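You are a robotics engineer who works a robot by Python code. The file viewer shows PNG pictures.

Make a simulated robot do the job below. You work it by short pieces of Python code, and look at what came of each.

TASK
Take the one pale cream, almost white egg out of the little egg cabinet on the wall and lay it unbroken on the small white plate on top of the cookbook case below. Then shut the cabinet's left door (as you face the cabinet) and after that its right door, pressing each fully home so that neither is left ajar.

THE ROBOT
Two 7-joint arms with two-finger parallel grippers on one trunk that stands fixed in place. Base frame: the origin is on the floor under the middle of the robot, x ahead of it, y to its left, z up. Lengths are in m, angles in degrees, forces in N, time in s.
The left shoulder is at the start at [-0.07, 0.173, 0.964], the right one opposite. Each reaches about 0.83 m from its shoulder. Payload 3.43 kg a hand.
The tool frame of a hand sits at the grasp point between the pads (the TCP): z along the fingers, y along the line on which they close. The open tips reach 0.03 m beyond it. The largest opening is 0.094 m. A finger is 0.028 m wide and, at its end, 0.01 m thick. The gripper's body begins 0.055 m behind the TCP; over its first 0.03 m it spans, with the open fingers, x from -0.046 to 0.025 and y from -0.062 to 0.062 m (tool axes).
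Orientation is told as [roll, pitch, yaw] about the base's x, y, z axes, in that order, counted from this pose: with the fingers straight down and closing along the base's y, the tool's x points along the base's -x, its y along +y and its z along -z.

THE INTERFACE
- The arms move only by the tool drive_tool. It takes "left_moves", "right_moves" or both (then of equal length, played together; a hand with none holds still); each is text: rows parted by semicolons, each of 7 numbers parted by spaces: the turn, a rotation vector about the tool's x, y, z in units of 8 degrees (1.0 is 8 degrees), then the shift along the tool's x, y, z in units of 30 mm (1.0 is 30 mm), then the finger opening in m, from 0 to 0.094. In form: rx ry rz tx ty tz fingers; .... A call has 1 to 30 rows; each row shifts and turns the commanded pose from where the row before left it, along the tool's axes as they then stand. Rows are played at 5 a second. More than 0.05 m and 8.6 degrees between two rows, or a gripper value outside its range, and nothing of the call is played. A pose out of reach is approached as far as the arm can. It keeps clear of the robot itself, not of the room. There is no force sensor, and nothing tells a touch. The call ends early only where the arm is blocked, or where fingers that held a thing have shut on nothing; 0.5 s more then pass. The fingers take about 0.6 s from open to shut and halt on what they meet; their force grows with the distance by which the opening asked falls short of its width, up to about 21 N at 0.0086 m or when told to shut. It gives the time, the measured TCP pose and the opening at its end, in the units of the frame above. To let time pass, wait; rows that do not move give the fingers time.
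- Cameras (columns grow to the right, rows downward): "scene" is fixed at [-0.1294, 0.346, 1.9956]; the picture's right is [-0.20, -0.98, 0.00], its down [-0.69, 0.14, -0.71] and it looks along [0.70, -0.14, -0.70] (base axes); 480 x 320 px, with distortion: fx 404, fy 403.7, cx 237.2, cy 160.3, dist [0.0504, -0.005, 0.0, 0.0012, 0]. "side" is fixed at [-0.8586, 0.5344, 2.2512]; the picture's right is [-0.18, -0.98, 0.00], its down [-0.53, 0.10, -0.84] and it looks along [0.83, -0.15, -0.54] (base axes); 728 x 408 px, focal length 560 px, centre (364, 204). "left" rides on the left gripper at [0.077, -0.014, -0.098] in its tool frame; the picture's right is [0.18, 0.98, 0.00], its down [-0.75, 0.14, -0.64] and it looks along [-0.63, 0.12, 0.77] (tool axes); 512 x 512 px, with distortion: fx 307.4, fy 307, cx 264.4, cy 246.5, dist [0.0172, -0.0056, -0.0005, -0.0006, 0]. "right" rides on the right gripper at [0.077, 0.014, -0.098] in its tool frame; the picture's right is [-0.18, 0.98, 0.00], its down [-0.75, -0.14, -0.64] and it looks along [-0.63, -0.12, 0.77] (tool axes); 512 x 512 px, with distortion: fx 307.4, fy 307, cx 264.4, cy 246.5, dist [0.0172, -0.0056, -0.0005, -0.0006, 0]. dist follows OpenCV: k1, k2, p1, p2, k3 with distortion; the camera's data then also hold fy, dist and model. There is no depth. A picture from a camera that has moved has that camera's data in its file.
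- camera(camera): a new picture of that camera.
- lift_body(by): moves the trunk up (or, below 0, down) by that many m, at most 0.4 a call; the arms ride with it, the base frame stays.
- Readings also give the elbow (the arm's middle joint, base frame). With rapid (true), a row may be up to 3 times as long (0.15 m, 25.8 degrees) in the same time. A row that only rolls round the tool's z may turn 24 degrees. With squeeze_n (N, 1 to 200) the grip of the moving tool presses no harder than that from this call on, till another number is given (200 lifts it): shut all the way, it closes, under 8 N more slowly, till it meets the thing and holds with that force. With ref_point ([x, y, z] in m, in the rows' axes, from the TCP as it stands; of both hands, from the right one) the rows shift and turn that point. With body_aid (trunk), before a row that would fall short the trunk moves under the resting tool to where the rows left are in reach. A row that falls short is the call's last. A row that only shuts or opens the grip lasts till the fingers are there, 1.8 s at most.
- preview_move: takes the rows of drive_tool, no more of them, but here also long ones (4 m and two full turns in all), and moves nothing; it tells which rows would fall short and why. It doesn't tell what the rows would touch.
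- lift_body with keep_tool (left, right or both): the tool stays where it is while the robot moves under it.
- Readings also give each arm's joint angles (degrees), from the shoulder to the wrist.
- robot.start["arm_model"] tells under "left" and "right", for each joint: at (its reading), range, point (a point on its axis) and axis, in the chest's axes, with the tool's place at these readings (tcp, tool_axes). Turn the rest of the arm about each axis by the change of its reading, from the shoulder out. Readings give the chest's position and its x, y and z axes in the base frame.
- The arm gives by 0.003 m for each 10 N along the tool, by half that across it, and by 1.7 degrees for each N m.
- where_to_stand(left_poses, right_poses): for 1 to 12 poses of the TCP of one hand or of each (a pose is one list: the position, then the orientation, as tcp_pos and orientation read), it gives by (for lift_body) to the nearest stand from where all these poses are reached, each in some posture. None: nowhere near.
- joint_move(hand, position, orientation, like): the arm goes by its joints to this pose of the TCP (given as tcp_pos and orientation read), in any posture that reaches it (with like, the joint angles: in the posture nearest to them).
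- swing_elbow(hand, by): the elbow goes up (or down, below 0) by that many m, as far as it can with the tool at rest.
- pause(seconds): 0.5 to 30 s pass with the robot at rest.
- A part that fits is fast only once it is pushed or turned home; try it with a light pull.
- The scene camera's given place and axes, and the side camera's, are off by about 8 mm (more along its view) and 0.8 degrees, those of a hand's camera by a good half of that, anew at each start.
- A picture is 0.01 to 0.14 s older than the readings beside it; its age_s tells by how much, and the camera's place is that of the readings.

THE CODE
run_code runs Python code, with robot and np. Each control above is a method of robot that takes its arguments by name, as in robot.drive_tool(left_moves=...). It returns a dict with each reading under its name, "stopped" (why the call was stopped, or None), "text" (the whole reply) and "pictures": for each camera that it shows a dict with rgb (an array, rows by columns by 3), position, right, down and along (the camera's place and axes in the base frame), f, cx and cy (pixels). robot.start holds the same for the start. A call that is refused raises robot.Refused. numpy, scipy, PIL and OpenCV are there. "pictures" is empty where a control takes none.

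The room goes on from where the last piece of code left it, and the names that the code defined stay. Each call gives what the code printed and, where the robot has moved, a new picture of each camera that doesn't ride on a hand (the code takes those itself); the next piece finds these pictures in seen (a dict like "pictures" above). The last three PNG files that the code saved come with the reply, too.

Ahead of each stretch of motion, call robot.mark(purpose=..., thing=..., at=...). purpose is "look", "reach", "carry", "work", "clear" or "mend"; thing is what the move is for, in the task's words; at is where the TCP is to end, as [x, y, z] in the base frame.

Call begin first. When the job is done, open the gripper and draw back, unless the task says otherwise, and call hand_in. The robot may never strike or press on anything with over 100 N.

Request:
begin()

```text
The code runs in /workdir/runs/start0.
clock: 0.0
left_tcp_pos: [0.3121, 0.1747, 1.2]
left_orientation: [0.1, 0.1, 0.0]
left_width: 0.0943
left_joint angles: [-26.0, 10.3, 4.7, 54.7, -25.4, 114.6, 18.2]
left_elbow: [0.0623, 0.237, 1.2542]
right_tcp_pos: [0.2867, -0.1743, 1.2008]
right_orientation: [0.1, 0.0, 0.1]
right_width: 0.094
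right_joint angles: [-18.5, 5.0, 14.9, 62.7, -25.4, 113.1, 21.7]
right_elbow: [0.0366, -0.2563, 1.2569]
trunk travel left (down, up): [-0.243, 0.093]
chest position: [-0.0997, -0.0003, 0.9693]
chest axes: [[0.986, 0.0, -0.1669], [0.0, 1.0, 0.0], [0.1669, 0.0, 0.986]]
at 0 s; pictures: scene, side
```

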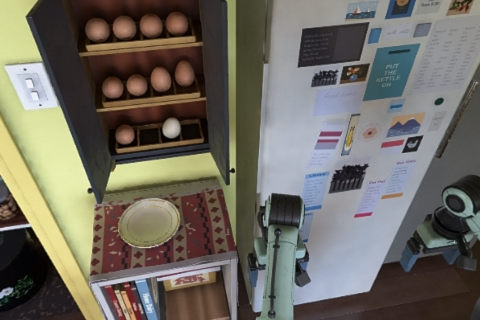

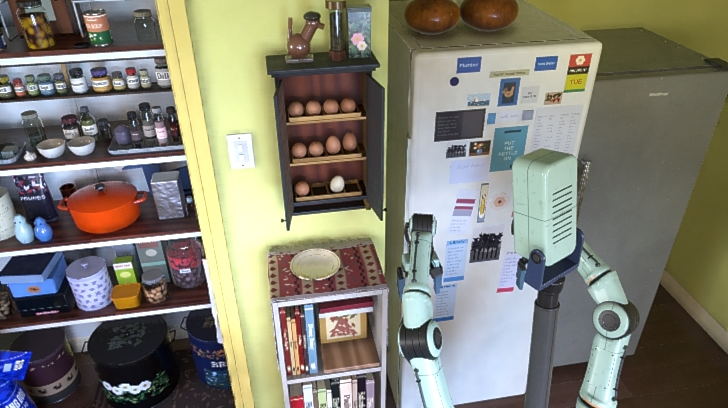

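```python
import cv2, json
from PIL import Image
S=robot.start
print(S.keys())
print(S['text'])
print(S['arm_model'])
for k,p in S['pictures'].items():
    print(k,{a:(b if a!='rgb' else b.shape) for a,b in p.items()})
def up(p,box,s,name):
    im=Image.fromarray(p['rgb']).crop(box); im=im.resize((im.width*s,im.height*s),Image.BICUBIC); im.save(name)
up(S['pictures']['scene'],(0,0,300,320),4,'a.png')
up(S['pictures']['side'],(220,0,480,408),3,'b.png')
r=robot.camera(camera='left'); Image.fromarray(r['pictures']['left']['rgb']).save('c.png')
print({a:(b if a!='rgb' else b.shape) for a,b in r['pictures']['left'].items()})
```

```text
dict_keys(['stopped', 'text', 'clock', 'left_tcp_pos', 'left_orientation', 'left_width', 'left_joint angles', 'left_elbow', 'right_tcp_pos', 'right_orientation', 'right_width', 'right_joint angles', 'right_elbow', 'trunk travel left (down, up)', 'chest position', 'chest axes', 'pictures', 'arm_model'])
clock: 0.0
left_tcp_pos: [0.3121, 0.1747, 1.2]
left_orientation: [0.1, 0.1, 0.0]
left_width: 0.0943
left_joint angles: [-26.0, 10.3, 4.7, 54.7, -25.4, 114.6, 18.2]
left_elbow: [0.0623, 0.237, 1.2542]
right_tcp_pos: [0.2867, -0.1743, 1.2008]
right_orientation: [0.1, 0.0, 0.1]
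right_width: 0.094
right_joint angles: [-18.5, 5.0, 14.9, 62.7, -25.4, 113.1, 21.7]
right_elbow: [0.0366, -0.2563, 1.2569]
trunk travel left (down, up): [-0.243, 0.093]
chest position: [-0.0997, -0.0003, 0.9693]
chest axes: [[0.986, 0.0, -0.1669], [0.0, 1.0, 0.0], [0.1669, 0.0, 0.986]]
{'left': {'at': [-26.0, 10.33, 4.74, 54.67, -25.36, 114.55, 18.2], 'range': [[-129.0, 129.0], [-84.0, 118.0], [-147.0, 147.0], [2.0, 147.0], [-164.0, 164.0], [-115.0, 115.0], [-172.0, 172.0]], 'point': [[0.03, 0.1192, -0.1485], [0.03, 0.1734, 0.0], [0.0456, 0.1989, 0.092], [0.112, 0.2394, 0.3068], [0.1738, 0.231, 0.387], [0.3322, 0.1735, 0.4991], [0.3439, 0.1735, 0.4301]], 'axis': [[0.0, 0.3429, 0.9394], [0.4384, 0.8443, -0.3082], [-0.1612, -0.2635, -0.9511], [0.51, 0.8028, -0.3088], [-0.7826, 0.284, -0.554], [0.3079, 0.95, 0.0521], [-0.167, 0.0, 0.986]], 'slides': [False, False, False, False, False, False, False], 'tcp': [0.3664, 0.1735, 0.297], 'tool_axes': [[-0.986, -0.0001, -0.167], [-0.0001, 1.0, 0.0], [0.167, 0.0, -0.986]]}, 'right': {'at': [-18.52, 5.04, 14.86, 62.75, -25.43, 113.08, 21.69], 'range': [[-129.0, 129.0], [-84.0, 118.0], [-147.0, 147.0], [2.0, 147.0], [-164.0, 164.0], [-115.0, 115.0], [-172.0, 172.0]], 'point': [[0.03, -0.1192, -0.1485], [0.03, -0.1734, 0.0], [0.0381, -0.2039, 0.0914], [0.0864, -0.2558, 0.3086], [0.1495, -0.2422, 0.3871], [0.3068, -0.1734, 0.4942], [0.3185, -0.1734, 0.4252]], 'axis': [[0.0, 0.3429, -0.9394], [-0.3177, 0.8907, 0.3251], [0.0833, -0.3154, 0.9453], [-0.5492, 0.777, 0.3076], [0.7773, 0.3399, 0.5294], [-0.3643, 0.9292, -0.0617], [0.1671, 0.0, -0.986]], 'slides': [False, False, False, False, False, False, False], 'tcp': [0.3411, -0.1734, 0.2921], 'tool_axes': [[-0.986, 0.0001, -0.1671], [0.0001, 1.0, 0.0], [0.1671, 0.0, -0.986]]}}
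scene {'position': array([-0.1294,  0.346 ,  1.9956]), 'right': array([-0.1998, -0.9798,  0.    ]), 'down': array([-0.6853,  0.1397, -0.7148]), 'along': array([ 0.7004, -0.1428, -0.6994]), 'f': 404.0, 'cx': 237.2, 'cy': 160.3, 'fy': 403.7, 'dist': array([ 0.0504, -0.005 ,  0.    ,  0.0012,  0.    ]), 'model': 'radial', 'age_s': 0.04, 'rgb': (320, 480, 3)}
right {'position': array([ 0.2091, -0.1593,  1.2968]), 'right': array([ 1.841e-01,  9.829e-01, -4.000e-04]), 'down': array([ 0.7534, -0.1409,  0.6422]), 'along': array([ 0.6313, -0.1185, -0.7665]), 'f': 307.4, 'cx': 264.4, 'cy': 246.5, 'fy': 307.0, 'dist': array([ 0.0172, -0.0056, -0.0005, -0.0006,  0.    ]), 'model': 'radial', 'age_s': 0.022, 'rgb': (512, 512, 3)}
left {'position': array([0.2337, 0.1588, 1.2981]), 'right': array([-0.1848,  0.9828,  0.0013]), 'down': array([0.7538, 0.1409, 0.6418]), 'along': array([ 0.6306,  0.1195, -0.7669]), 'f': 307.4, 'cx': 264.4, 'cy': 246.5, 'fy': 307.0, 'dist': array([ 0.0172, -0.0056, -0.0005, -0.0006,  0.    ]), 'model': 'radial', 'age_s': 0.031, 'rgb': (512, 512, 3)}
side {'position': array([-0.8586,  0.5344,  2.2512]), 'right': array([-0.1809, -0.9835,  0.    ]), 'down': array([-0.531 ,  0.0977, -0.8417]), 'along': array([ 0.8278, -0.1523, -0.5399]), 'f': 560.5, 'cx': 364.0, 'cy': 204.0, 'age_s': 0.025, 'rgb': (408, 728, 3)}
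{'position': array([0.2337, 0.1588, 1.2981]), 'right': array([-0.1848,  0.9828,  0.0013]), 'down': array([0.7538, 0.1409, 0.6418]), 'along': array([ 0.6306,  0.1195, -0.7669]), 'f': 307.4, 'cx': 264.4, 'cy': 246.5, 'fy': 307.0, 'dist': array([ 0.0172, -0.0056, -0.0005, -0.0006,  0.    ]), 'model': 'radial', 'age_s': 0.031, 'rgb': (512, 512, 3)}
at 0 s; pictures: a.png, b.png, c.png
```

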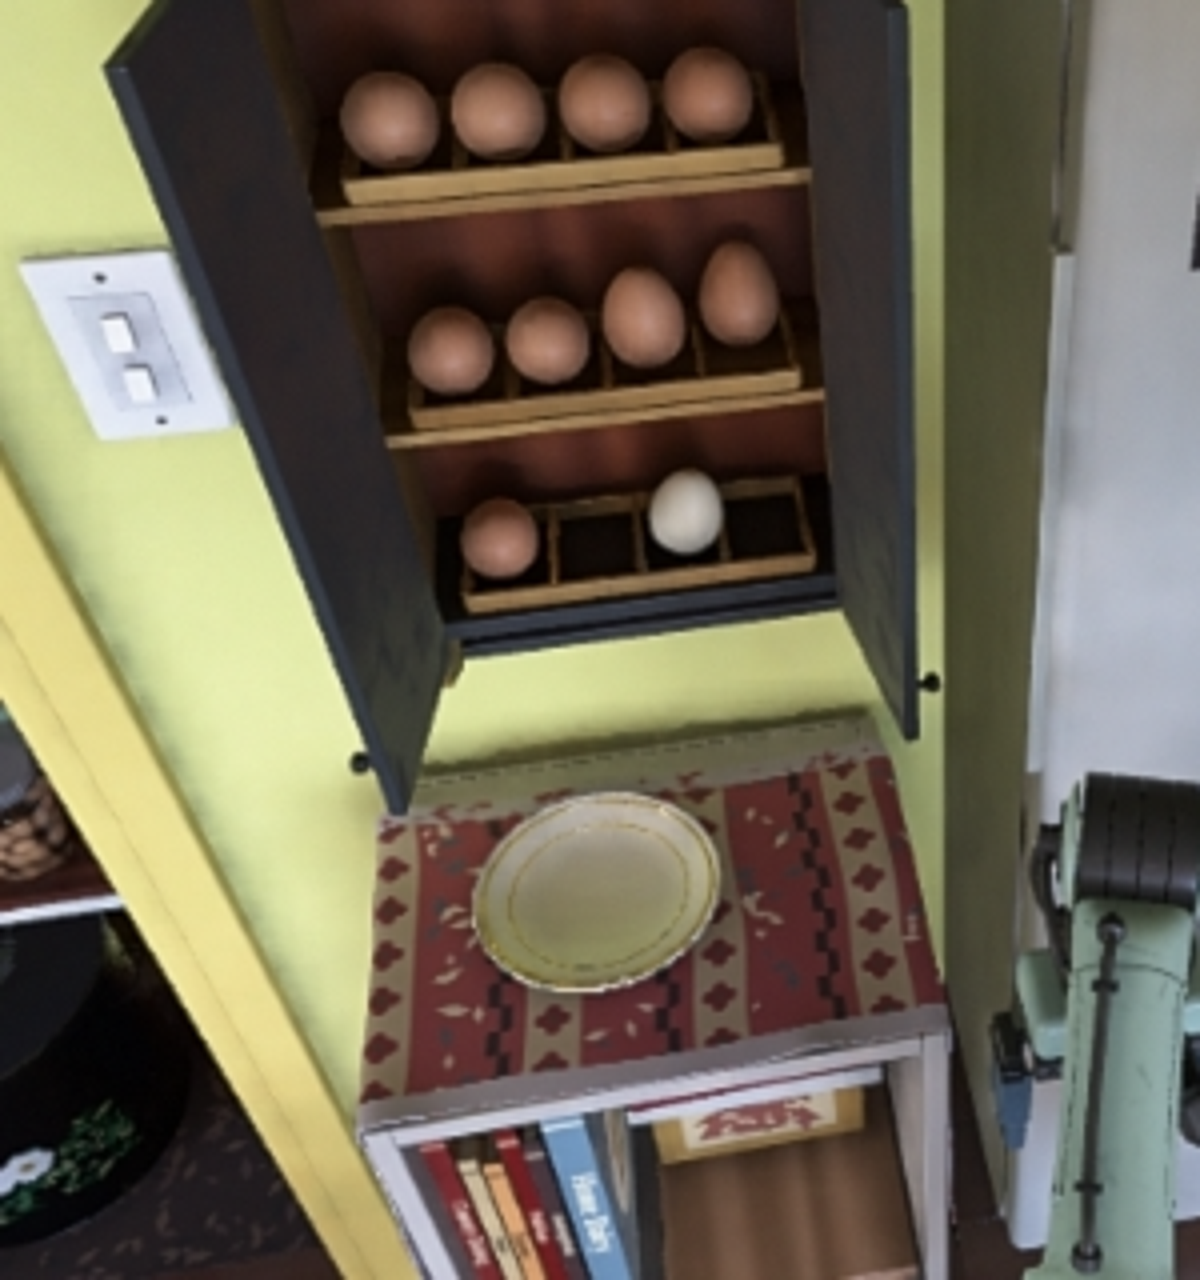

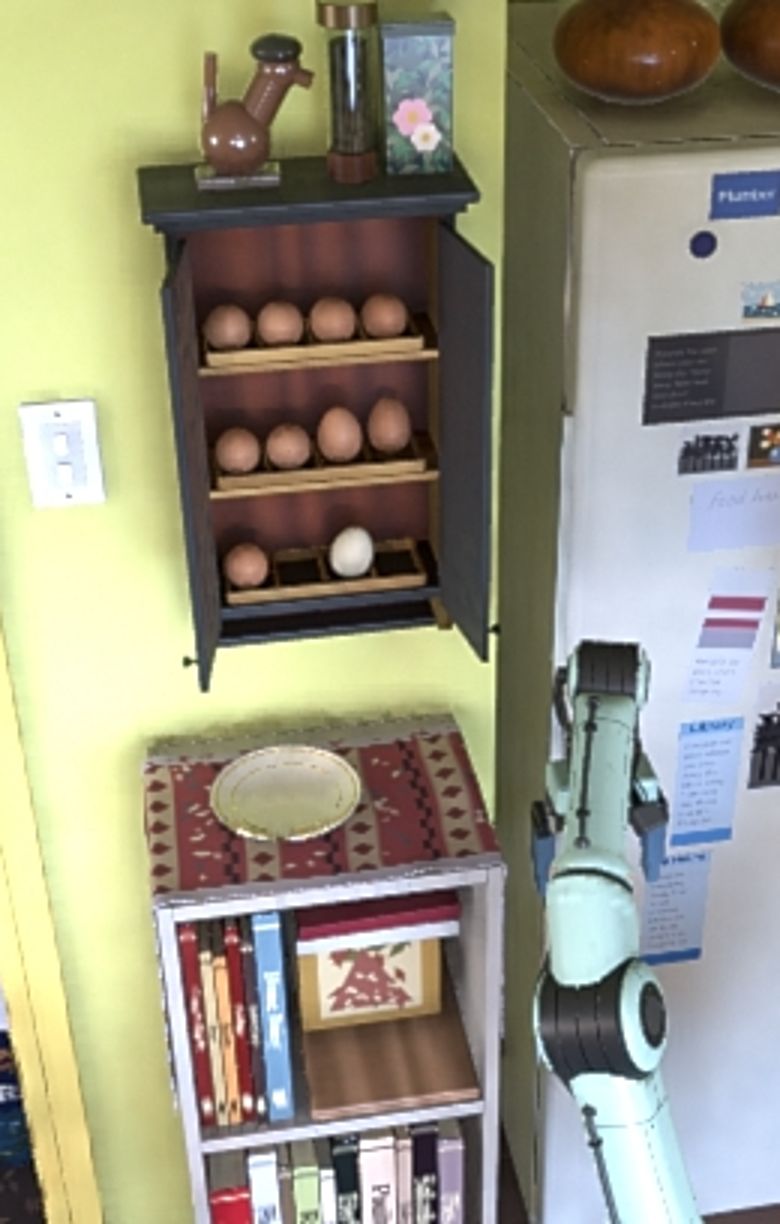

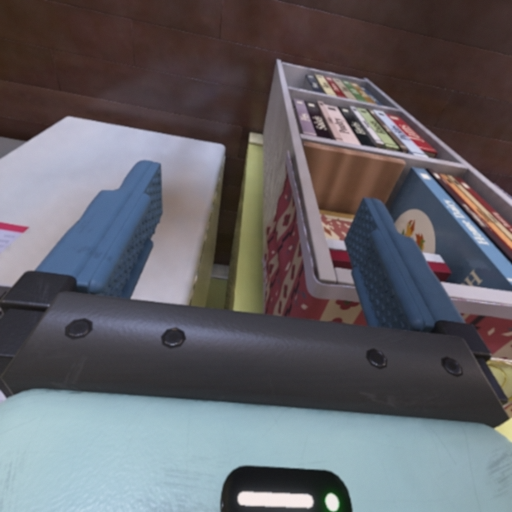

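```python
from scipy.spatial.transform import Rotation as Rot
np.set_printoptions(precision=4,suppress=True)
def Kof(p): return np.array([[p['f'],0,p['cx']],[0,p.get('fy',p['f']),p['cy']],[0,0,1]]), np.array(p.get('dist',np.zeros(5)),float)
def ray(p,uv):
    K,d=Kof(p); n=cv2.undistortPoints(np.array([[uv]],float),K,d)[0,0]
    v=p['right']*n[0]+p['down']*n[1]+p['along']; return np.array(p['position']),v/np.linalg.norm(v)
def proj(p,X):
    X=np.atleast_2d(X)-p['position']; c=np.stack([X@p['right'],X@p['down'],X@p['along']],1)
    K,d=Kof(p); return cv2.projectPoints(c,np.zeros(3),np.zeros(3),K,d)[0][:,0]
def tri(obs):
    A=np.zeros((3,3));b=np.zeros(3)
    for p,uv in obs:
        o,v=ray(p,uv);M=np.eye(3)-np.outer(v,v);A+=M;b+=M@o
    X=np.linalg.solve(A,b)
    return X,[np.round(proj(p,X)[0]-uv,1) for p,uv in obs]
def onplane(p,uv,ax,val):
    o,v=ray(p,uv);return o+v*(val-o[ax])/v[ax]
sc=S['pictures']['scene'];sd=S['pictures']['side'];L0=S['pictures']['left'];R0=S['pictures']['right']
fa=lambda x,y:((x+.5)/4-.5,(y+.5)/4-.5)
fb=lambda x,y:((x+.5)/3-.5+220,(y+.5)/3-.5)
pts={'egg':((686,511),(351,551)),'brown':((500,538),(246,565)),'e21':((451,350),(237,450)),'e24':((739,293),(389,425)),'e11':((389,120),(227,326)),'e14':((708,94),(384,315)),
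'Lknob':((360,763),(188,662)),'Rknob':((932,682),(496,628)),'Ldoorbot':((398,812),(205,691)),'Rdoorbot':((911,738),(485,660)),'Ldoortop':((118,68),(168,290)),
'plate':((597,891),(286,793)),'caseFL':((361,1130),(154,902)),'caseFR':((948,1020),(504,862)),'caseBR':((868,712),(453,716)),
'trayFL':((468,612),(229,603)),'trayFR':((815,568),(426,583)),'trayBR':((797,480),(414,541)),'shelf2L':((388,442),(211,494)),'shelf2R':((822,395),(438,475)),'shelf1L':((318,218),(200,372)),'shelf1R':((808,175),(437,354)),
'swTL':((21,262),(19,405)),'swBL':((100,439),(34,506))}
for k,(a,b) in pts.items(): print(k,*tri([(sc,fa(*a)),(sd,fb(*b))]))
Image.fromarray(R0['rgb']).save('c.png')
```

```text
egg [0.6513 0.3481 1.3572] [array([1.7, 1. ]), array([-1.3, -0.8])]
brown [0.6453 0.4589 1.3575] [array([2. , 1.6]), array([-1.4, -1.3])]
e21 [0.639  0.4591 1.4945] [array([1.9, 2.2]), array([-1.1, -1.6])]
e24 [0.6857 0.3002 1.4833] [array([1.8, 1.4]), array([-1.2, -1.1])]
e11 [0.6247 0.4592 1.6316] [array([1.2, 2.6]), array([-0.6, -1.7])]
e14 [0.64   0.3089 1.6243] [array([1.3, 2.2]), array([-0.8, -1.5])]
Lknob [0.4747 0.5292 1.3596] [array([2.7, 1.9]), array([-1.8, -1.5])]
Rknob [0.4878 0.2272 1.3493] [array([1.5, 0.2]), array([-1.1, -0.2])]
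Ldoorbot [0.4617 0.516  1.3329] [array([2.6, 1.6]), array([-1.7, -1.3])]
Rdoorbot [0.4696 0.2423 1.3257] [array([1.7, 0.3]), array([-1.3, -0.2])]
Ldoortop [0.4418 0.5132 1.7435] [array([1.6, 4.1]), array([-0.4, -2.2])]
plate [0.5545 0.4397 1.1241] [array([2.3, 1. ]), array([-1.8, -0.9])]
caseFL [0.4116 0.584  1.1207] [array([1.9, 0.8]), array([-1.4, -0.8])]
caseFR [0.4293 0.2283 1.0986] [array([2. , 0.2]), array([-1.7, -0.2])]
caseBR [0.7256 0.228  1.074 ] [array([2.9, 0.7]), array([-2.5, -0.7])]
trayFL [0.6042 0.481  1.3389] [array([2.1, 1.5]), array([-1.5, -1.3])]
trayFR [0.6146 0.2751 1.3308] [array([1.7, 0.6]), array([-1.3, -0.5])]
trayBR [0.694  0.2745 1.3368] [array([1.9, 0.8]), array([-1.5, -0.7])]
shelf2L [0.5774 0.4909 1.4825] [array([2.5, 2.7]), array([-1.5, -2. ])]
shelf2R [0.6144 0.2631 1.4579] [array([2.1, 1. ]), array([-1.5, -0.8])]
shelf1L [0.566  0.4905 1.6152] [array([2. , 3.5]), array([-1. , -2.3])]
shelf1R [0.6131 0.2636 1.5912] [array([2. , 1.8]), array([-1.3, -1.2])]
swTL [0.687  0.6639 1.5402] [array([1.8, 3.1]), array([-0.8, -2.2])]
swBL [0.6873 0.6649 1.4274] [array([2.1, 2.7]), array([-1.2, -2.1])]
at 0 s; pictures: c.png
```

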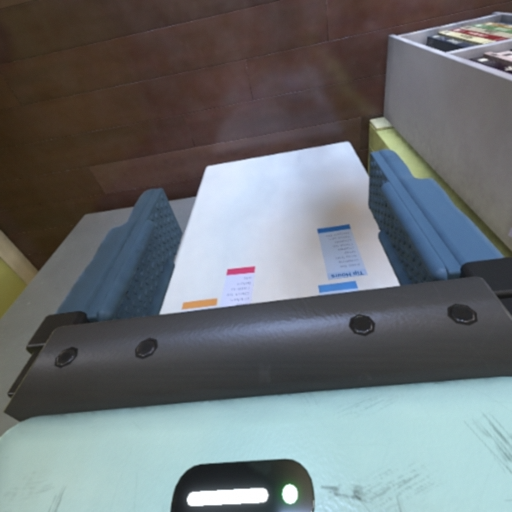

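```python
R_DOWN=np.array([[-1,0,0],[0,1,0],[0,0,-1.]]).T
def R_of(o): return Rot.from_euler('xyz',o,degrees=True).as_matrix()@R_DOWN
def o_of(R): return Rot.from_matrix(R@R_DOWN.T).as_euler('xyz',degrees=True)
def Rfwd(pitchdown,yaw=0,roll=0):
    # fingers along +x tilted down; roll 0: camera below the hand
    return Rot.from_euler('z',yaw,degrees=True).as_matrix()@R_of([0,-90+pitchdown,0])@Rot.from_euler('z',roll,degrees=True).as_matrix()
print(Rfwd(20))
for pd in (0,15,30,45):
  for roll in (0,180):
    o=o_of(Rfwd(pd+0.01,0,roll))
    r=robot.where_to_stand(left_poses=[[0.655,0.35,1.365,*map(float,o)]])
    r2=robot.where_to_stand(left_poses=[[0.55,0.44,1.14,*map(float,o)]])
    print(pd,roll,o,r['text'],'|',r2['text'])
for nm,uv in {'fr_bl':(224,146),'fr_br':(68,117),'case_r':(278,59),'case_l':(367,78),'wall':(250,132)}.items(): print(nm,onplane(L0,uv,2,0))
for nm,uv in {'fr_bl':(350,142),'fr_br':(207,167),'case_r':(389,35),'case_rb':(384,116)}.items(): print(nm,onplane(R0,uv,2,0))
up(L0,(200,30,512,380),3,'a.png')
up(sc,(220,160,480,320),5,'b.png')
up(sd,(370,180,680,408),4,'c.png')
```

```text
[[-0.342   0.      0.9397]
 [ 0.      1.      0.    ]
 [-0.9397  0.     -0.342 ]]
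0 0 [  0.   -89.99   0.  ] by: None | by: 0.0
0 180 [   0.     89.99 -180.  ] by: None | by: 0.0
15 0 [  0.   -74.99   0.  ] by: None | by: 0.0
15 180 [   0.     74.99 -180.  ] by: None | by: 0.0
30 0 [  0.   -59.99   0.  ] by: None | by: 0.0
30 180 [  0.    59.99 180.  ] by: None | by: 0.0
45 0 [  0.   -44.99   0.  ] by: None | by: None
45 180 [  0.    44.99 180.  ] by: None | by: None
fr_bl [0.777  0.0853 0.    ]
fr_br [ 0.7759 -0.5445  0.    ]
case_r [0.4189 0.2457 0.    ]
case_l [0.4177 0.5877 0.    ]
wall [0.697  0.1863 0.    ]
fr_bl [0.7714 0.1071 0.    ]
fr_br [ 0.7688 -0.5281  0.    ]
case_r [0.4147 0.2421 0.    ]
case_rb [0.6888 0.2426 0.    ]
at 0 s; pictures: scene, side, a.png, b.png, c.png
```

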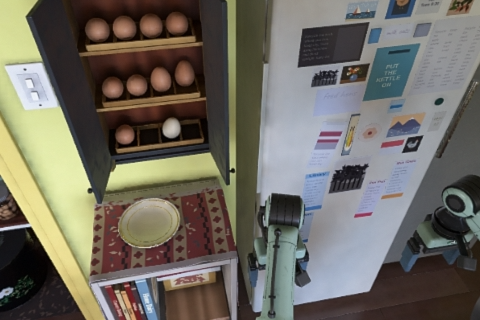

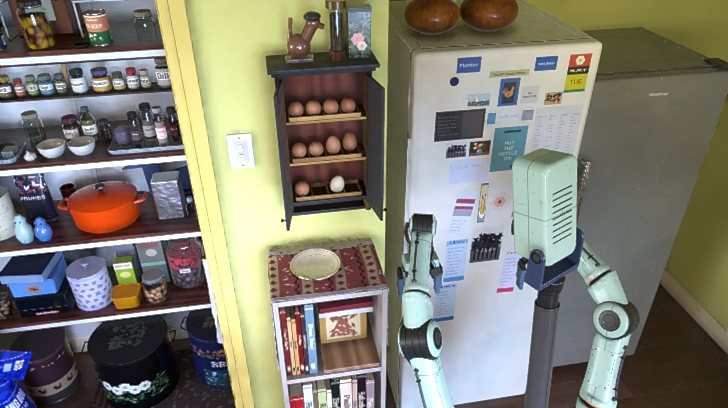

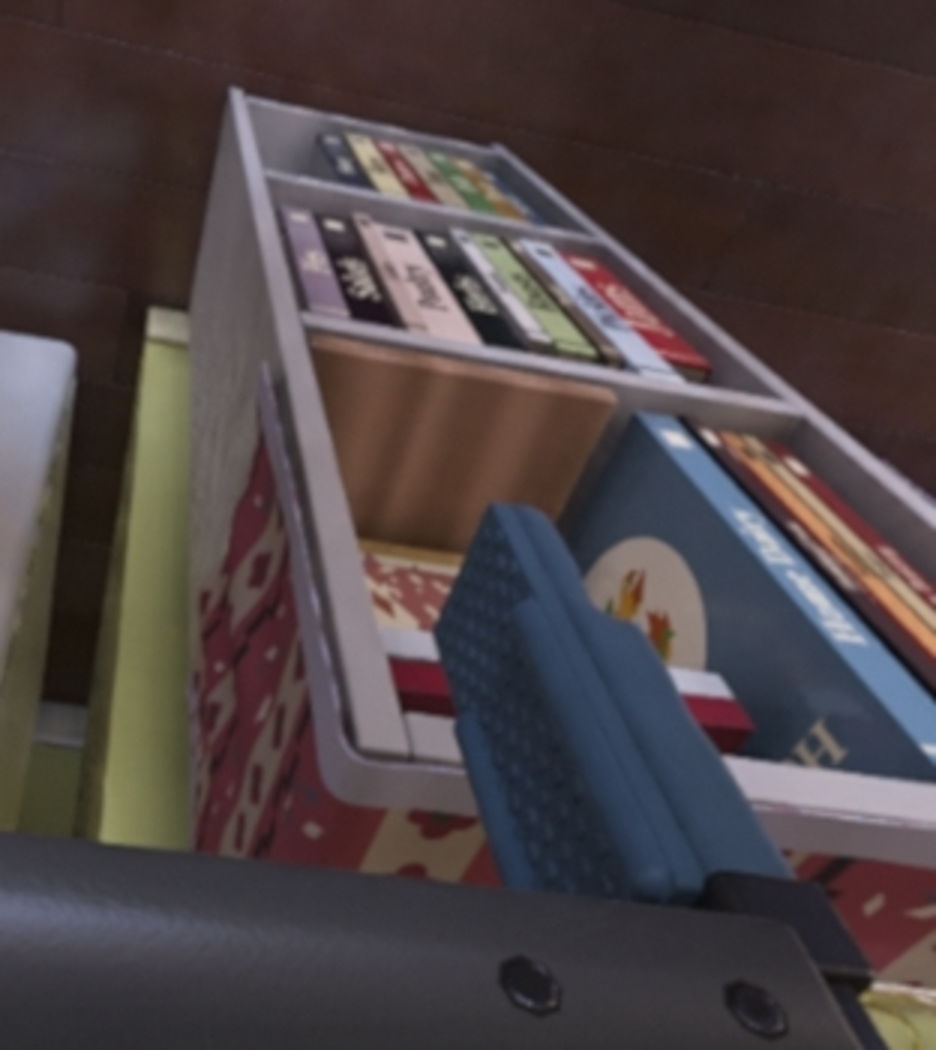

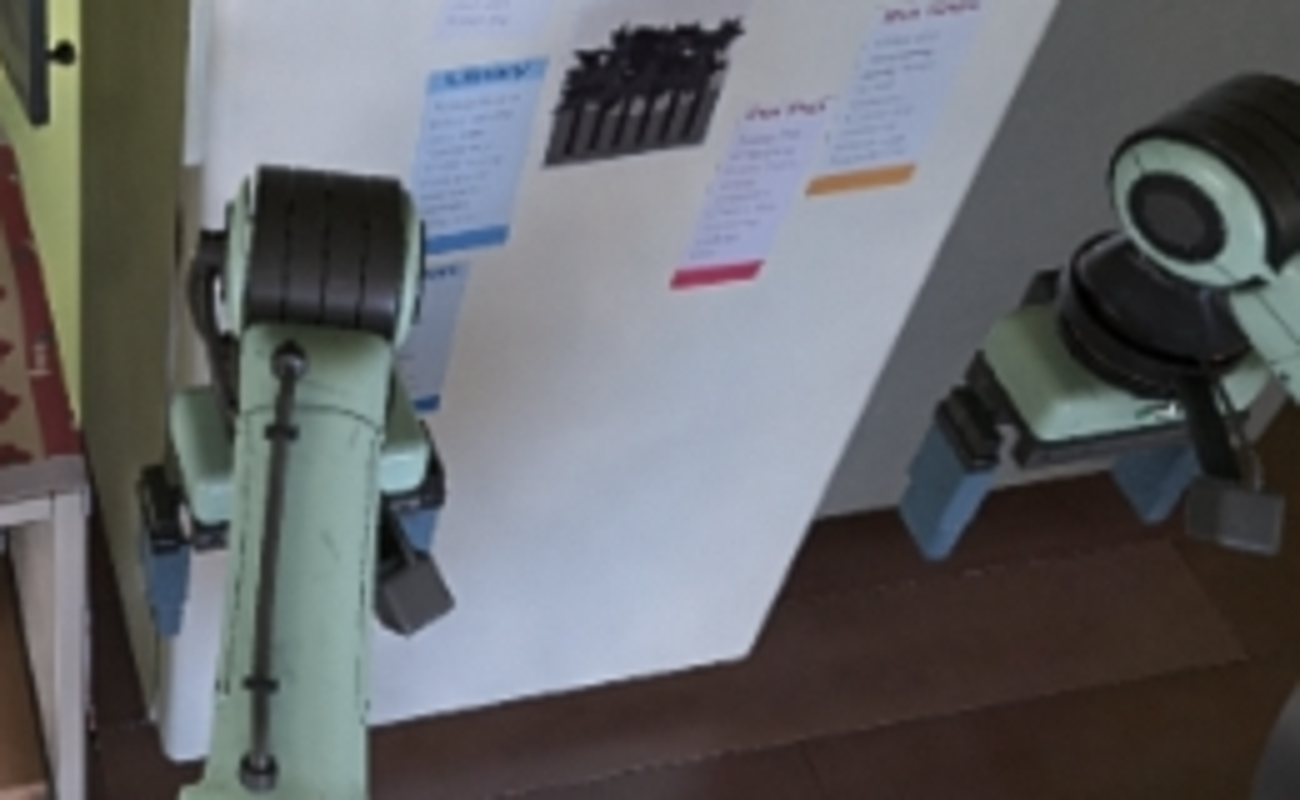

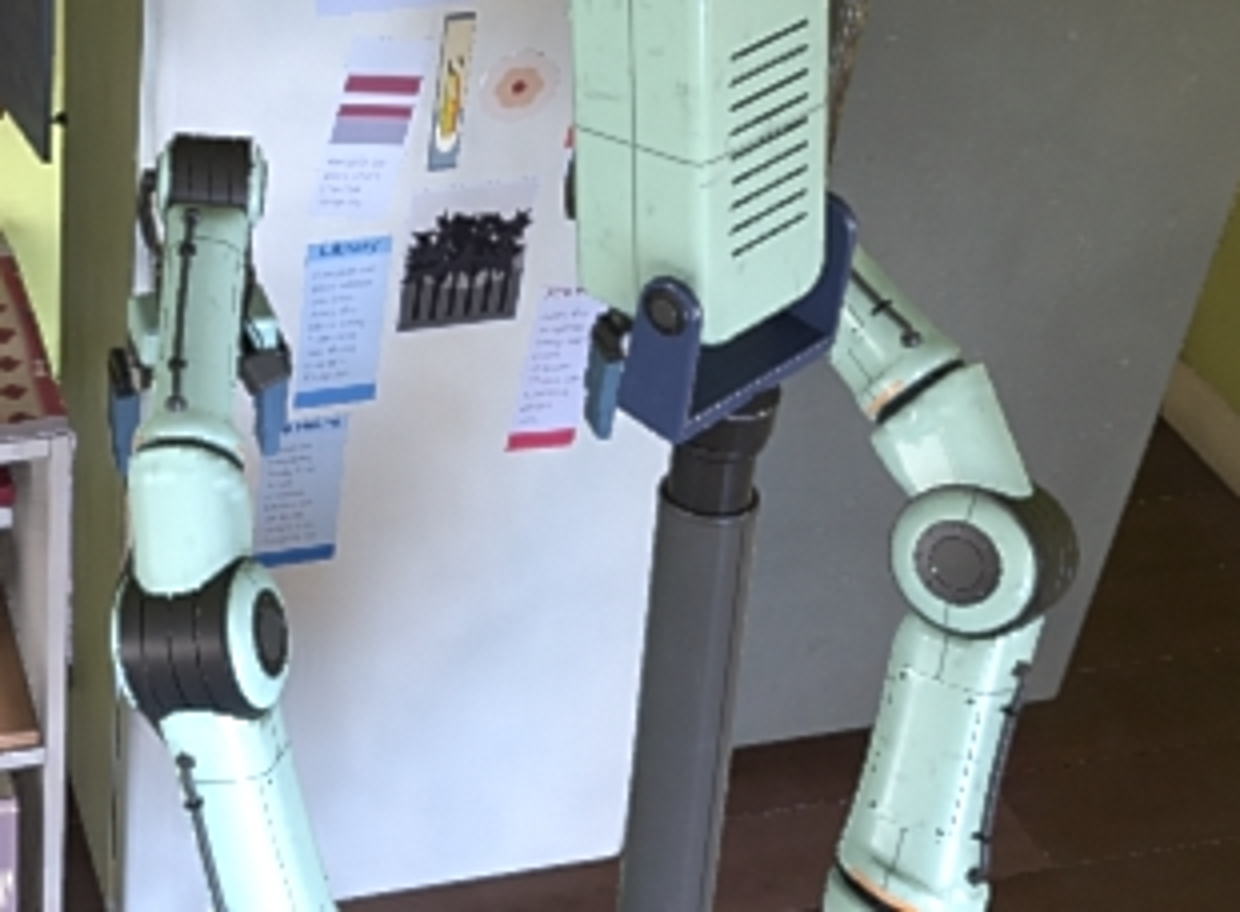

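```python
def wts(p,R,hand='left'):
    o=o_of(R); r=robot.where_to_stand(**{hand+'_poses':[[*map(float,p),*map(float,o)]]}); return r['by']
import time
t=time.time()
for pd in (-25,-15,-5,0.01,10,20,30):
  for yaw in (0,12):
    out=[]
    for x in (0.58,0.61,0.63,0.645,0.66):
        out.append(wts([x,0.35,1.362],Rfwd(pd,yaw,0)))
    print(pd,yaw,out,round(time.time()-t))
```

```text
-25 0 [0.0, None, None, None, None] 1
-25 12 [0.0, None, None, None, None] 2
-15 0 [None, None, None, None, None] 2
-15 12 [0.0, None, None, None, None] 3
-5 0 [None, None, None, None, None] 4
-5 12 [None, None, None, None, None] 5
0.01 0 [None, None, None, None, None] 5
0.01 12 [None, None, None, None, None] 6
10 0 [None, None, None, None, None] 7
10 12 [None, None, None, None, None] 8
20 0 [None, None, None, None, None] 9
20 12 [None, None, None, None, None] 9
30 0 [None, None, None, None, None] 10
30 12 [None, None, None, None, None] 11
at 0 s; pictures: scene, side
```

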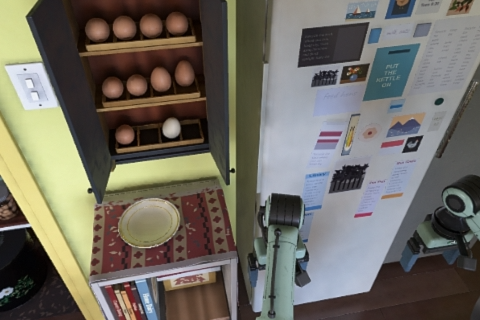

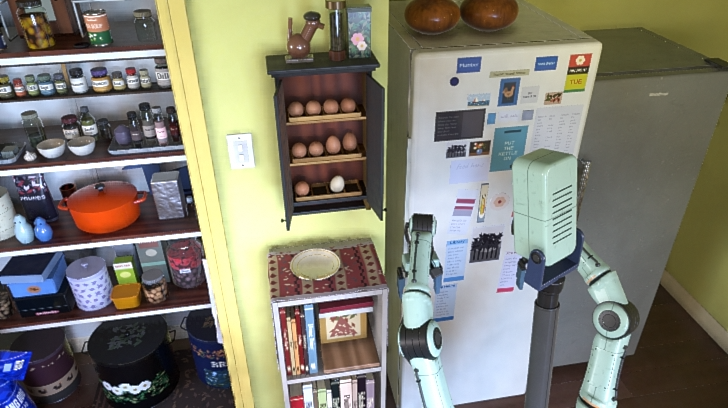

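```python
sh=np.array([-0.07,0.173,0.964])
for el in (70,55,45,35,25,15,5,-10,-25):
    d=np.array([np.cos(np.radians(el))*np.cos(np.radians(10)),np.cos(np.radians(el))*np.sin(np.radians(10)),np.sin(np.radians(el))])
    print(el,[(r,wts(sh+d*r,Rfwd(-el,10,0))) for r in (0.78,0.79,0.80,0.81,0.82,0.83,0.85,0.87)])
def rowto(p0,Ra,p1,Rb,w):
    rv=Rot.from_matrix(Ra.T@Rb).as_rotvec(degrees=True)/8; t=Ra.T@(np.array(p1)-p0)/0.03
    return ' '.join('%.5f'%v for v in [*rv,*t,w])
p0=np.array(S['left_tcp_pos']);Ra=R_of(S['left_orientation'])
for x,pd in ((0.58,0),(0.60,0),(0.62,0),(0.64,0),(0.62,-10),(0.64,-10),(0.62,10)):
    r=robot.preview_move(left_moves=rowto(p0,Ra,[x,0.345,1.365],Rfwd(pd,12),0.07)); print(x,pd,r['text'],'\n')
```

```text
70 [(0.78, 0.0), (0.79, 0.0), (0.8, None), (0.81, None), (0.82, None), (0.83, None), (0.85, None), (0.87, None)]
55 [(0.78, 0.0), (0.79, 0.0), (0.8, None), (0.81, None), (0.82, None), (0.83, None), (0.85, None), (0.87, None)]
45 [(0.78, 0.0), (0.79, 0.0), (0.8, None), (0.81, None), (0.82, None), (0.83, None), (0.85, None), (0.87, None)]
35 [(0.78, 0.0), (0.79, 0.0), (0.8, None), (0.81, None), (0.82, None), (0.83, None), (0.85, None), (0.87, None)]
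25 [(0.78, 0.0), (0.79, 0.0), (0.8, None), (0.81, None), (0.82, None), (0.83, None), (0.85, None), (0.87, None)]
15 [(0.78, 0.0), (0.79, 0.0), (0.8, None), (0.81, None), (0.82, None), (0.83, None), (0.85, None), (0.87, None)]
5 [(0.78, 0.0), (0.79, 0.0), (0.8, None), (0.81, None), (0.82, None), (0.83, None), (0.85, None), (0.87, None)]
-10 [(0.78, 0.0), (0.79, 0.0), (0.8, -0.2), (0.81, None), (0.82, None), (0.83, None), (0.85, None), (0.87, None)]
-25 [(0.78, -0.2), (0.79, -0.2), (0.8, -0.2), (0.81, -0.2), (0.82, -0.2), (0.83, -0.2), (0.85, -0.2), (0.87, None)]
0.58 0 every row is in reach 

0.6 0 left hand would fall short: row 1 (row 1: the arm is stretched; short by 0.015 m and 3.0 degrees; the last pose is in reach with the trunk moved by 0.05 m; with body_aid the robot looks for a place from which the rows are in reach) 

0.62 0 left hand would fall short: row 1 (row 1: the arm is stretched; short by 0.06 m and 14.0 degrees; the last pose is in reach with the trunk moved by 0.05 m; with body_aid the robot looks for a place from which the rows are in reach) 

0.64 0 left hand would fall short: row 1 (row 1: the arm is stretched; short by 0.112 m and 24.0 degrees; the last pose is in reach with the trunk moved by 0.05 m; with body_aid the robot looks for a place from which the rows are in reach) 

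0.62 -10 every row is in reach 

0.64 -10 left hand would fall short: row 1 (row 1: the arm is stretched; short by 0.034 m and 8.0 degrees; the last pose is in reach with the trunk moved by 0.05 m; with body_aid the robot looks for a place from which the rows are in reach) 

0.62 10 left hand would fall short: row 1 (row 1: the arm is stretched; short by 0.206 m and 42.0 degrees; the last pose is in reach with the trunk moved by 0.05 m; with body_aid the robot looks for a place from which the rows are in reach)
at 0 s; pictures: scene, side
```

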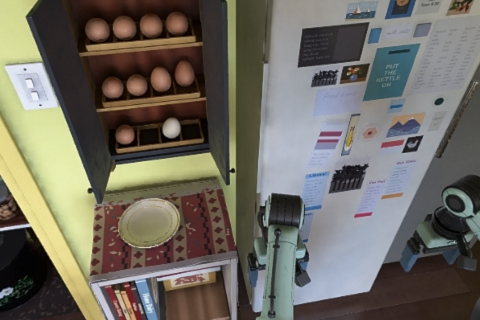

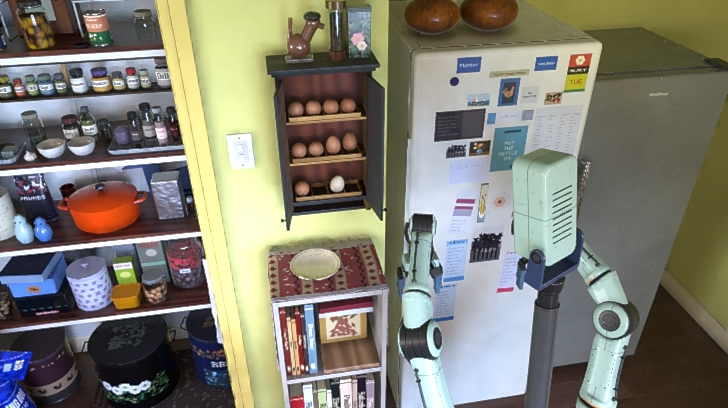

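```python
for x,pd in ((0.65,0),(0.66,0),(0.67,0),(0.68,0),(0.70,0),(0.72,0),(0.64,10),(0.65,10),(0.66,10),(0.68,10),(0.62,20),(0.64,20),(0.66,20)):
    R=Rfwd(pd,12); w=np.array([x,0.345,1.365])-0.205*R[:,2]
    r=robot.preview_move(left_moves=rowto(p0,Ra,[x,0.345,1.365],R,0.07)); print(x,pd,w,r['text'].split('degrees;')[-1][:110])
```

```text
0.65 0 [0.4495 0.3024 1.365 ]  the last pose is in reach with the trunk moved by 0.05 m; with body_aid the robot looks for a place from whic
0.66 0 [0.4595 0.3024 1.365 ]  no clear posture reaches the last pose from here; with body_aid the robot looks for a place from which the ro
0.67 0 [0.4695 0.3024 1.365 ]  no clear posture reaches the last pose from here; with body_aid the robot looks for a place from which the ro
0.68 0 [0.4795 0.3024 1.365 ]  no clear posture reaches the last pose from here; with body_aid the robot looks for a place from which the ro
0.7 0 [0.4995 0.3024 1.365 ]  no clear posture reaches the last pose from here; with body_aid the robot looks for a place from which the ro
0.72 0 [0.5195 0.3024 1.365 ]  no clear posture reaches the last pose from here; with body_aid the robot looks for a place from which the ro
0.64 10 [0.4425 0.303  1.4006]  no clear posture reaches the last pose from here; with body_aid the robot looks for a place from which the ro
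0.65 10 [0.4525 0.303  1.4006]  no clear posture reaches the last pose from here; with body_aid the robot looks for a place from which the ro
0.66 10 [0.4625 0.303  1.4006]  no clear posture reaches the last pose from here; with body_aid the robot looks for a place from which the ro
0.68 10 [0.4825 0.303  1.4006]  no clear posture reaches the last pose from here; with body_aid the robot looks for a place from which the ro
0.62 20 [0.4316 0.3049 1.4351]  no clear posture reaches the last pose from here; with body_aid the robot looks for a place from which the ro
0.64 20 [0.4516 0.3049 1.4351]  no clear posture reaches the last pose from here; with body_aid the robot looks for a place from which the ro
0.66 20 [0.4716 0.3049 1.4351]  no clear posture reaches the last pose from here; with body_aid the robot looks for a place from which the ro
at 0 s; pictures: scene, side
```

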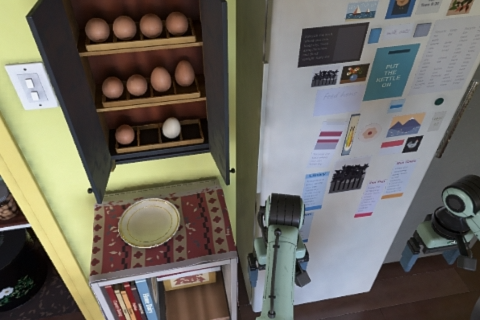

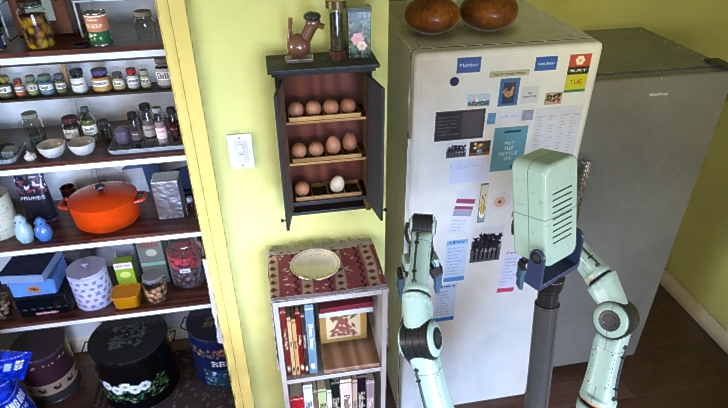

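```python
res=[]
for el in (75,60,45,30,15,5):
    d=np.array([np.cos(np.radians(el))*np.cos(np.radians(10)),np.cos(np.radians(el))*np.sin(np.radians(10)),np.sin(np.radians(el))])
    lo,hi=0.80,0.96;txt=''
    for i in range(7):
        m=(lo+hi)/2
        t=robot.preview_move(left_moves=rowto(p0,Ra,sh+d*m,Rfwd(-el,10),0.07))['text']
        if 'every row' in t or 'last pose is in reach' in t or 'another posture' in t: lo=m;txt=t
        else: hi=m
    print(el,lo,txt[-200:]); res.append(sh+d*(lo-0.205))
from scipy.optimize import least_squares
res=np.array(res)
f=least_squares(lambda c:np.linalg.norm(res-[c[0],0.173,c[1]],axis=1)-c[2],[-0.07,1.0,0.62]);print(f.x,f.fun)
```

```text
75 0.88625 1 (row 1: the arm is stretched; short by 0.083 m and 22.0 degrees; the last pose is in reach with the trunk moved by 0.05 m; with body_aid the robot looks for a place from which the rows are in reach)
60 0.885  1 (row 1: the arm is stretched; short by 0.08 m and 23.0 degrees; the last pose is in reach with the trunk moved by 0.05 m; with body_aid the robot looks for a place from which the rows are in reach)
45 0.88 1 (row 1: the arm is stretched; short by 0.067 m and 19.0 degrees; the last pose is in reach with the trunk moved by 0.05 m; with body_aid the robot looks for a place from which the rows are in reach)
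30 0.8712500000000001  1 (row 1: the arm is stretched; short by 0.05 m and 14.0 degrees; the last pose is in reach with the trunk moved by 0.05 m; with body_aid the robot looks for a place from which the rows are in reach)
15 0.8600000000000001  1 (row 1: the arm is stretched; short by 0.035 m and 8.0 degrees; the last pose is in reach with the trunk moved by 0.05 m; with body_aid the robot looks for a place from which the rows are in reach)
5 0.8512500000000001  1 (row 1: the arm is stretched; short by 0.025 m and 5.0 degrees; the last pose is in reach with the trunk moved by 0.05 m; with body_aid the robot looks for a place from which the rows are in reach)
[-0.053   1.0156  0.6271] [ 0.     -0.      0.0001 -0.0001  0.     -0.    ]
at 0 s; pictures: scene, side
```

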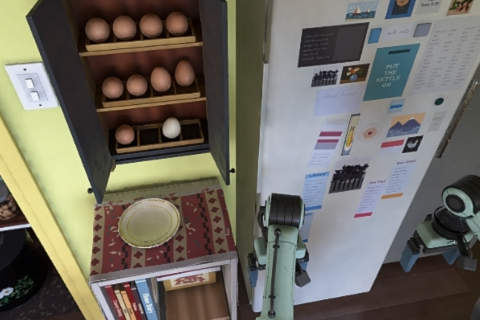

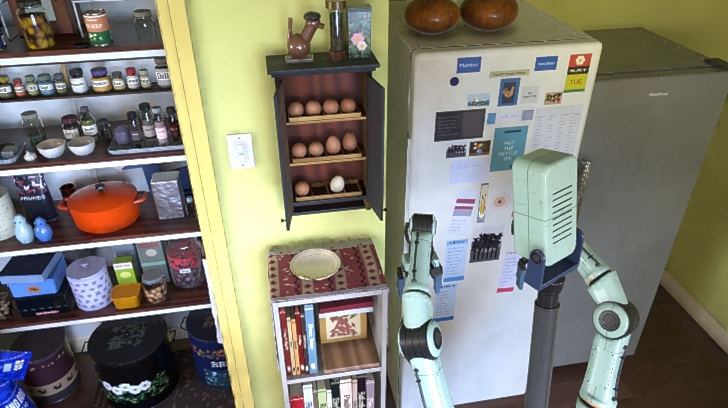

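```python
def snap(cam,n=1):
    ps=[robot.camera(camera=cam)['pictures'][cam] for i in range(n)]
    p=dict(ps[-1]); p['rgb']=np.mean([q['rgb'].astype(float) for q in ps],0).round().astype(np.uint8); return p
sc0=snap('scene',2);sd0=snap('side',2)
robot.mark(purpose='reach',thing='pale cream egg',at=[0.64,0.35,1.365])
st=robot.lift_body(by=0.09);print(st['text'])
L1=snap('left');Image.fromarray(L1['rgb']).save('a.png')
```

```text
clock: 1.8
left_tcp_pos: [0.3081, 0.1743, 1.2903]
left_orientation: [0.0, -0.3, 0.0]
left_width: 0.0943
left_joint angles: [-21.9, 4.6, 6.4, 70.1, -21.6, 109.8, 21.0]
left_elbow: [0.0559, 0.258, 1.362]
right_tcp_pos: [0.282, -0.1732, 1.2901]
right_orientation: [0.1, -0.1, 0.1]
right_width: 0.094
right_joint angles: [-16.3, 0.1, 13.5, 75.8, -20.7, 109.3, 23.0]
right_elbow: [0.031, -0.2662, 1.3649]
trunk travel left (down, up): [-0.333, 0.003]
chest position: [-0.0551, 0.0013, 1.0611]
chest axes: [[0.9975, 0.0, -0.0712], [0.0, 1.0, 0.0], [0.0712, 0.0, 0.9975]]
at 2 s; pictures: scene, side, a.png
```

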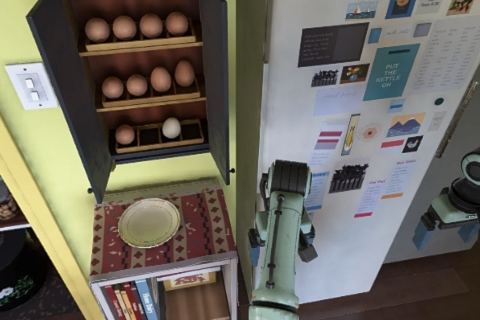

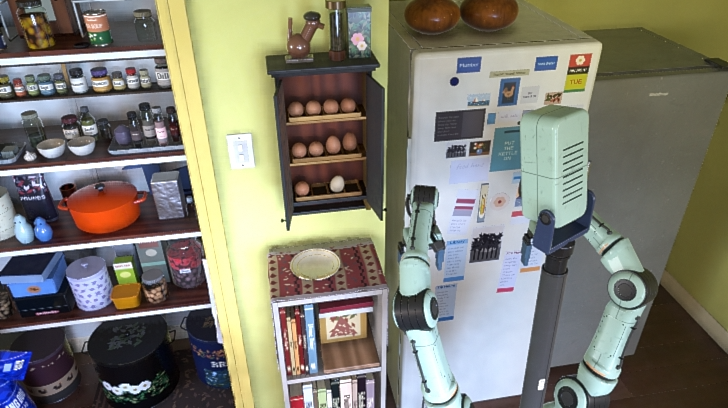

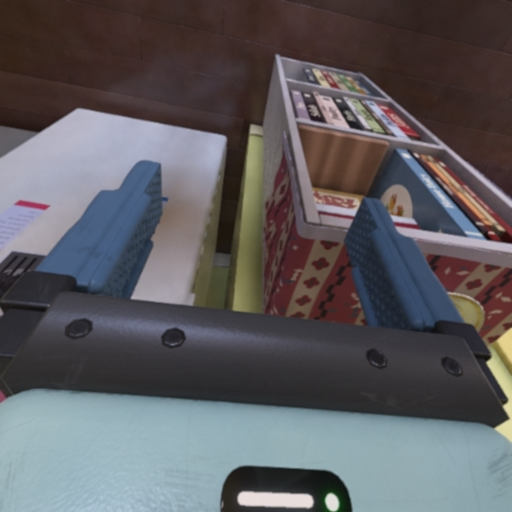

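```python
from scipy.spatial.transform import Slerp, RotationSpline
from scipy.interpolate import PchipInterpolator, CubicSpline
def pose(st,h='left'): return np.array(st[h+'_tcp_pos']),R_of(st[h+'_orientation'])
def rows_from(P,Rs,W): return '; '.join(rowto(P[i],Rs[i],P[i+1],Rs[i+1],W[i+1]) for i in range(len(P)-1))
def path(wps,v=0.03,a=6.0,ease=True,nmin=2):
    """wps: list of (p,R,w); smooth path with at most about v m and a deg a row"""
    P=np.array([w[0] for w in wps],float);Rr=Rot.from_matrix([w[1] for w in wps]);W=np.array([w[2] for w in wps])
    d=[max(np.linalg.norm(P[i+1]-P[i])/v,np.degrees((Rr[i].inv()*Rr[i+1]).magnitude())/a,1e-3) for i in range(len(P)-1)]
    s=np.r_[0,np.cumsum(d)]; n=max(nmin,int(np.ceil(s[-1]+(1.5 if ease else 0))))
    wt=np.ones(n)
    if ease and n>=5: wt[0]=wt[-1]=0.45;wt[1]=wt[-2]=0.8
    u=np.clip(np.r_[0,np.cumsum(wt)]/wt.sum()*s[-1],0,s[-1])
    return PchipInterpolator(s,P)(u),Slerp(s,Rr)(u).as_matrix(),np.interp(u,s,W)
cam_t=np.array([0.077,-0.014,-0.098]); 
Rs0=R_of(S['left_orientation']); camR=Rs0.T@np.stack([L0['right'],L0['down'],L0['along']],1); cam_t=Rs0.T@(L0['position']-S['left_tcp_pos'])
def camat(p,R):
    c=dict(L0);M=R@camR;c.update(position=np.array(p)+R@cam_t,right=M[:,0],down=M[:,1],along=M[:,2]);return c
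pA,RA=np.array([0.36,0.295,1.35]),Rfwd(46,7)
print(proj(camat(pA,RA),[[0.65,0.35,1.33],[0.65,0.35,1.385],[0.475,0.44,1.12],[0.635,0.44,1.12],[0.555,0.52,1.12],[0.555,0.36,1.12],[0.47,0.245,1.325],[0.465,0.516,1.325]]))
p,R=pose(st)
PP=path([(p,R,0.094),(pA,RA,0.094),([0.45,0.33,1.385],Rfwd(10,6),0.094),([0.65,0.35,1.37],Rfwd(10,6),0.094)])
print(len(PP[0]),robot.preview_move(left_moves=rows_from(*PP))['text'])
for pd in (10,15,20,25):
    print(pd,robot.preview_move(left_moves=rowto(p,R,[0.645,0.35,1.385],Rfwd(pd,6),0.07))['text'][:120])
for pd in (60,65,70,75):
    print(pd,robot.preview_move(left_moves=rowto(p,R,[0.55,0.44,1.15],Rfwd(pd,22),0.07))['text'][:120])
```

```text
[[252.3726 253.3032]
 [246.9393 293.453 ]
 [411.0311  41.144 ]
 [333.0574 120.4045]
 [419.4547 106.0712]
 [302.5769  70.0753]
 [166.048  211.4923]
 [471.6125 263.3546]]
23 every row is in reach
10 every row is in reach
15 every row is in reach
20 left hand would fall short: row 1 (row 1: the arm is stretched; short by 0.051 m and 9.0 degrees; no clear posture reach
25 left hand would fall short: row 1 (row 1: the arm is stretched; short by 0.1 m and 16.0 degrees; no clear posture reache
60 every row is in reach
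65 every row is in reach
70 left hand would fall short: row 1 (row 1: the arm is stretched; short by 0.014 m and 1.0 degrees; no clear posture reach
75 left hand would fall short: row 1 (row 1: the arm is stretched; short by 0.054 m and 3.0 degrees; no clear posture reach
at 2 s; pictures: scene, side
```

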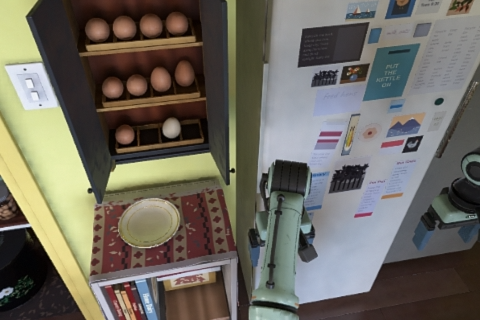

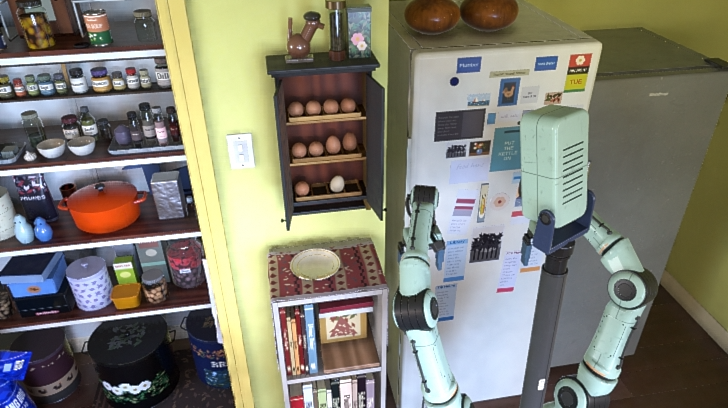

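```python
def go(wps,v=0.03,a=6.0,w0=None,ease=True,nmin=2,**kw):
    global st,wcur
    p,R=pose(st)
    PP=path([(p,R,wcur if w0 is None else w0)]+list(wps),v,a,ease,nmin)
    rows=rows_from(*PP)
    t=robot.preview_move(left_moves=rows)['text']
    if 'every row is in reach' not in t: print('NOT PLAYED',t); return False
    st=robot.drive_tool(left_moves=rows,**kw); wcur=wps[-1][2]
    p,R=pose(st)
    print(len(PP[0])-1,'rows; stopped',st['stopped'],'pos',p,'err',p-wps[-1][0],'rot err',np.round(np.degrees(Rot.from_matrix(R.T@wps[-1][1]).magnitude()),2),'w',st['left_width'],'q',st['left_joint angles'],'elbow',st['left_elbow'],'chest',st['chest position'])
    return st['stopped'] is None
wcur=0.094
robot.mark(purpose='reach',thing='pale cream egg',at=[0.645,0.35,1.365])
go([(pA,RA,0.094)])
L2=snap('left',2);up(L2,(0,0,512,340),3,'a.png');stA=st
```

```text
9 rows; stopped None pos [0.364  0.2953 1.3505] err [0.004  0.0003 0.0005] rot err 0.45 w 0.0943 q [-16.7, -13.9, -0.8, 82.4, -32.6, 69.1, 13.8] elbow [-0.0381, 0.2941, 1.3567] chest [-0.0532, -0.0005, 1.061]
at 4 s; pictures: scene, side, a.png
```

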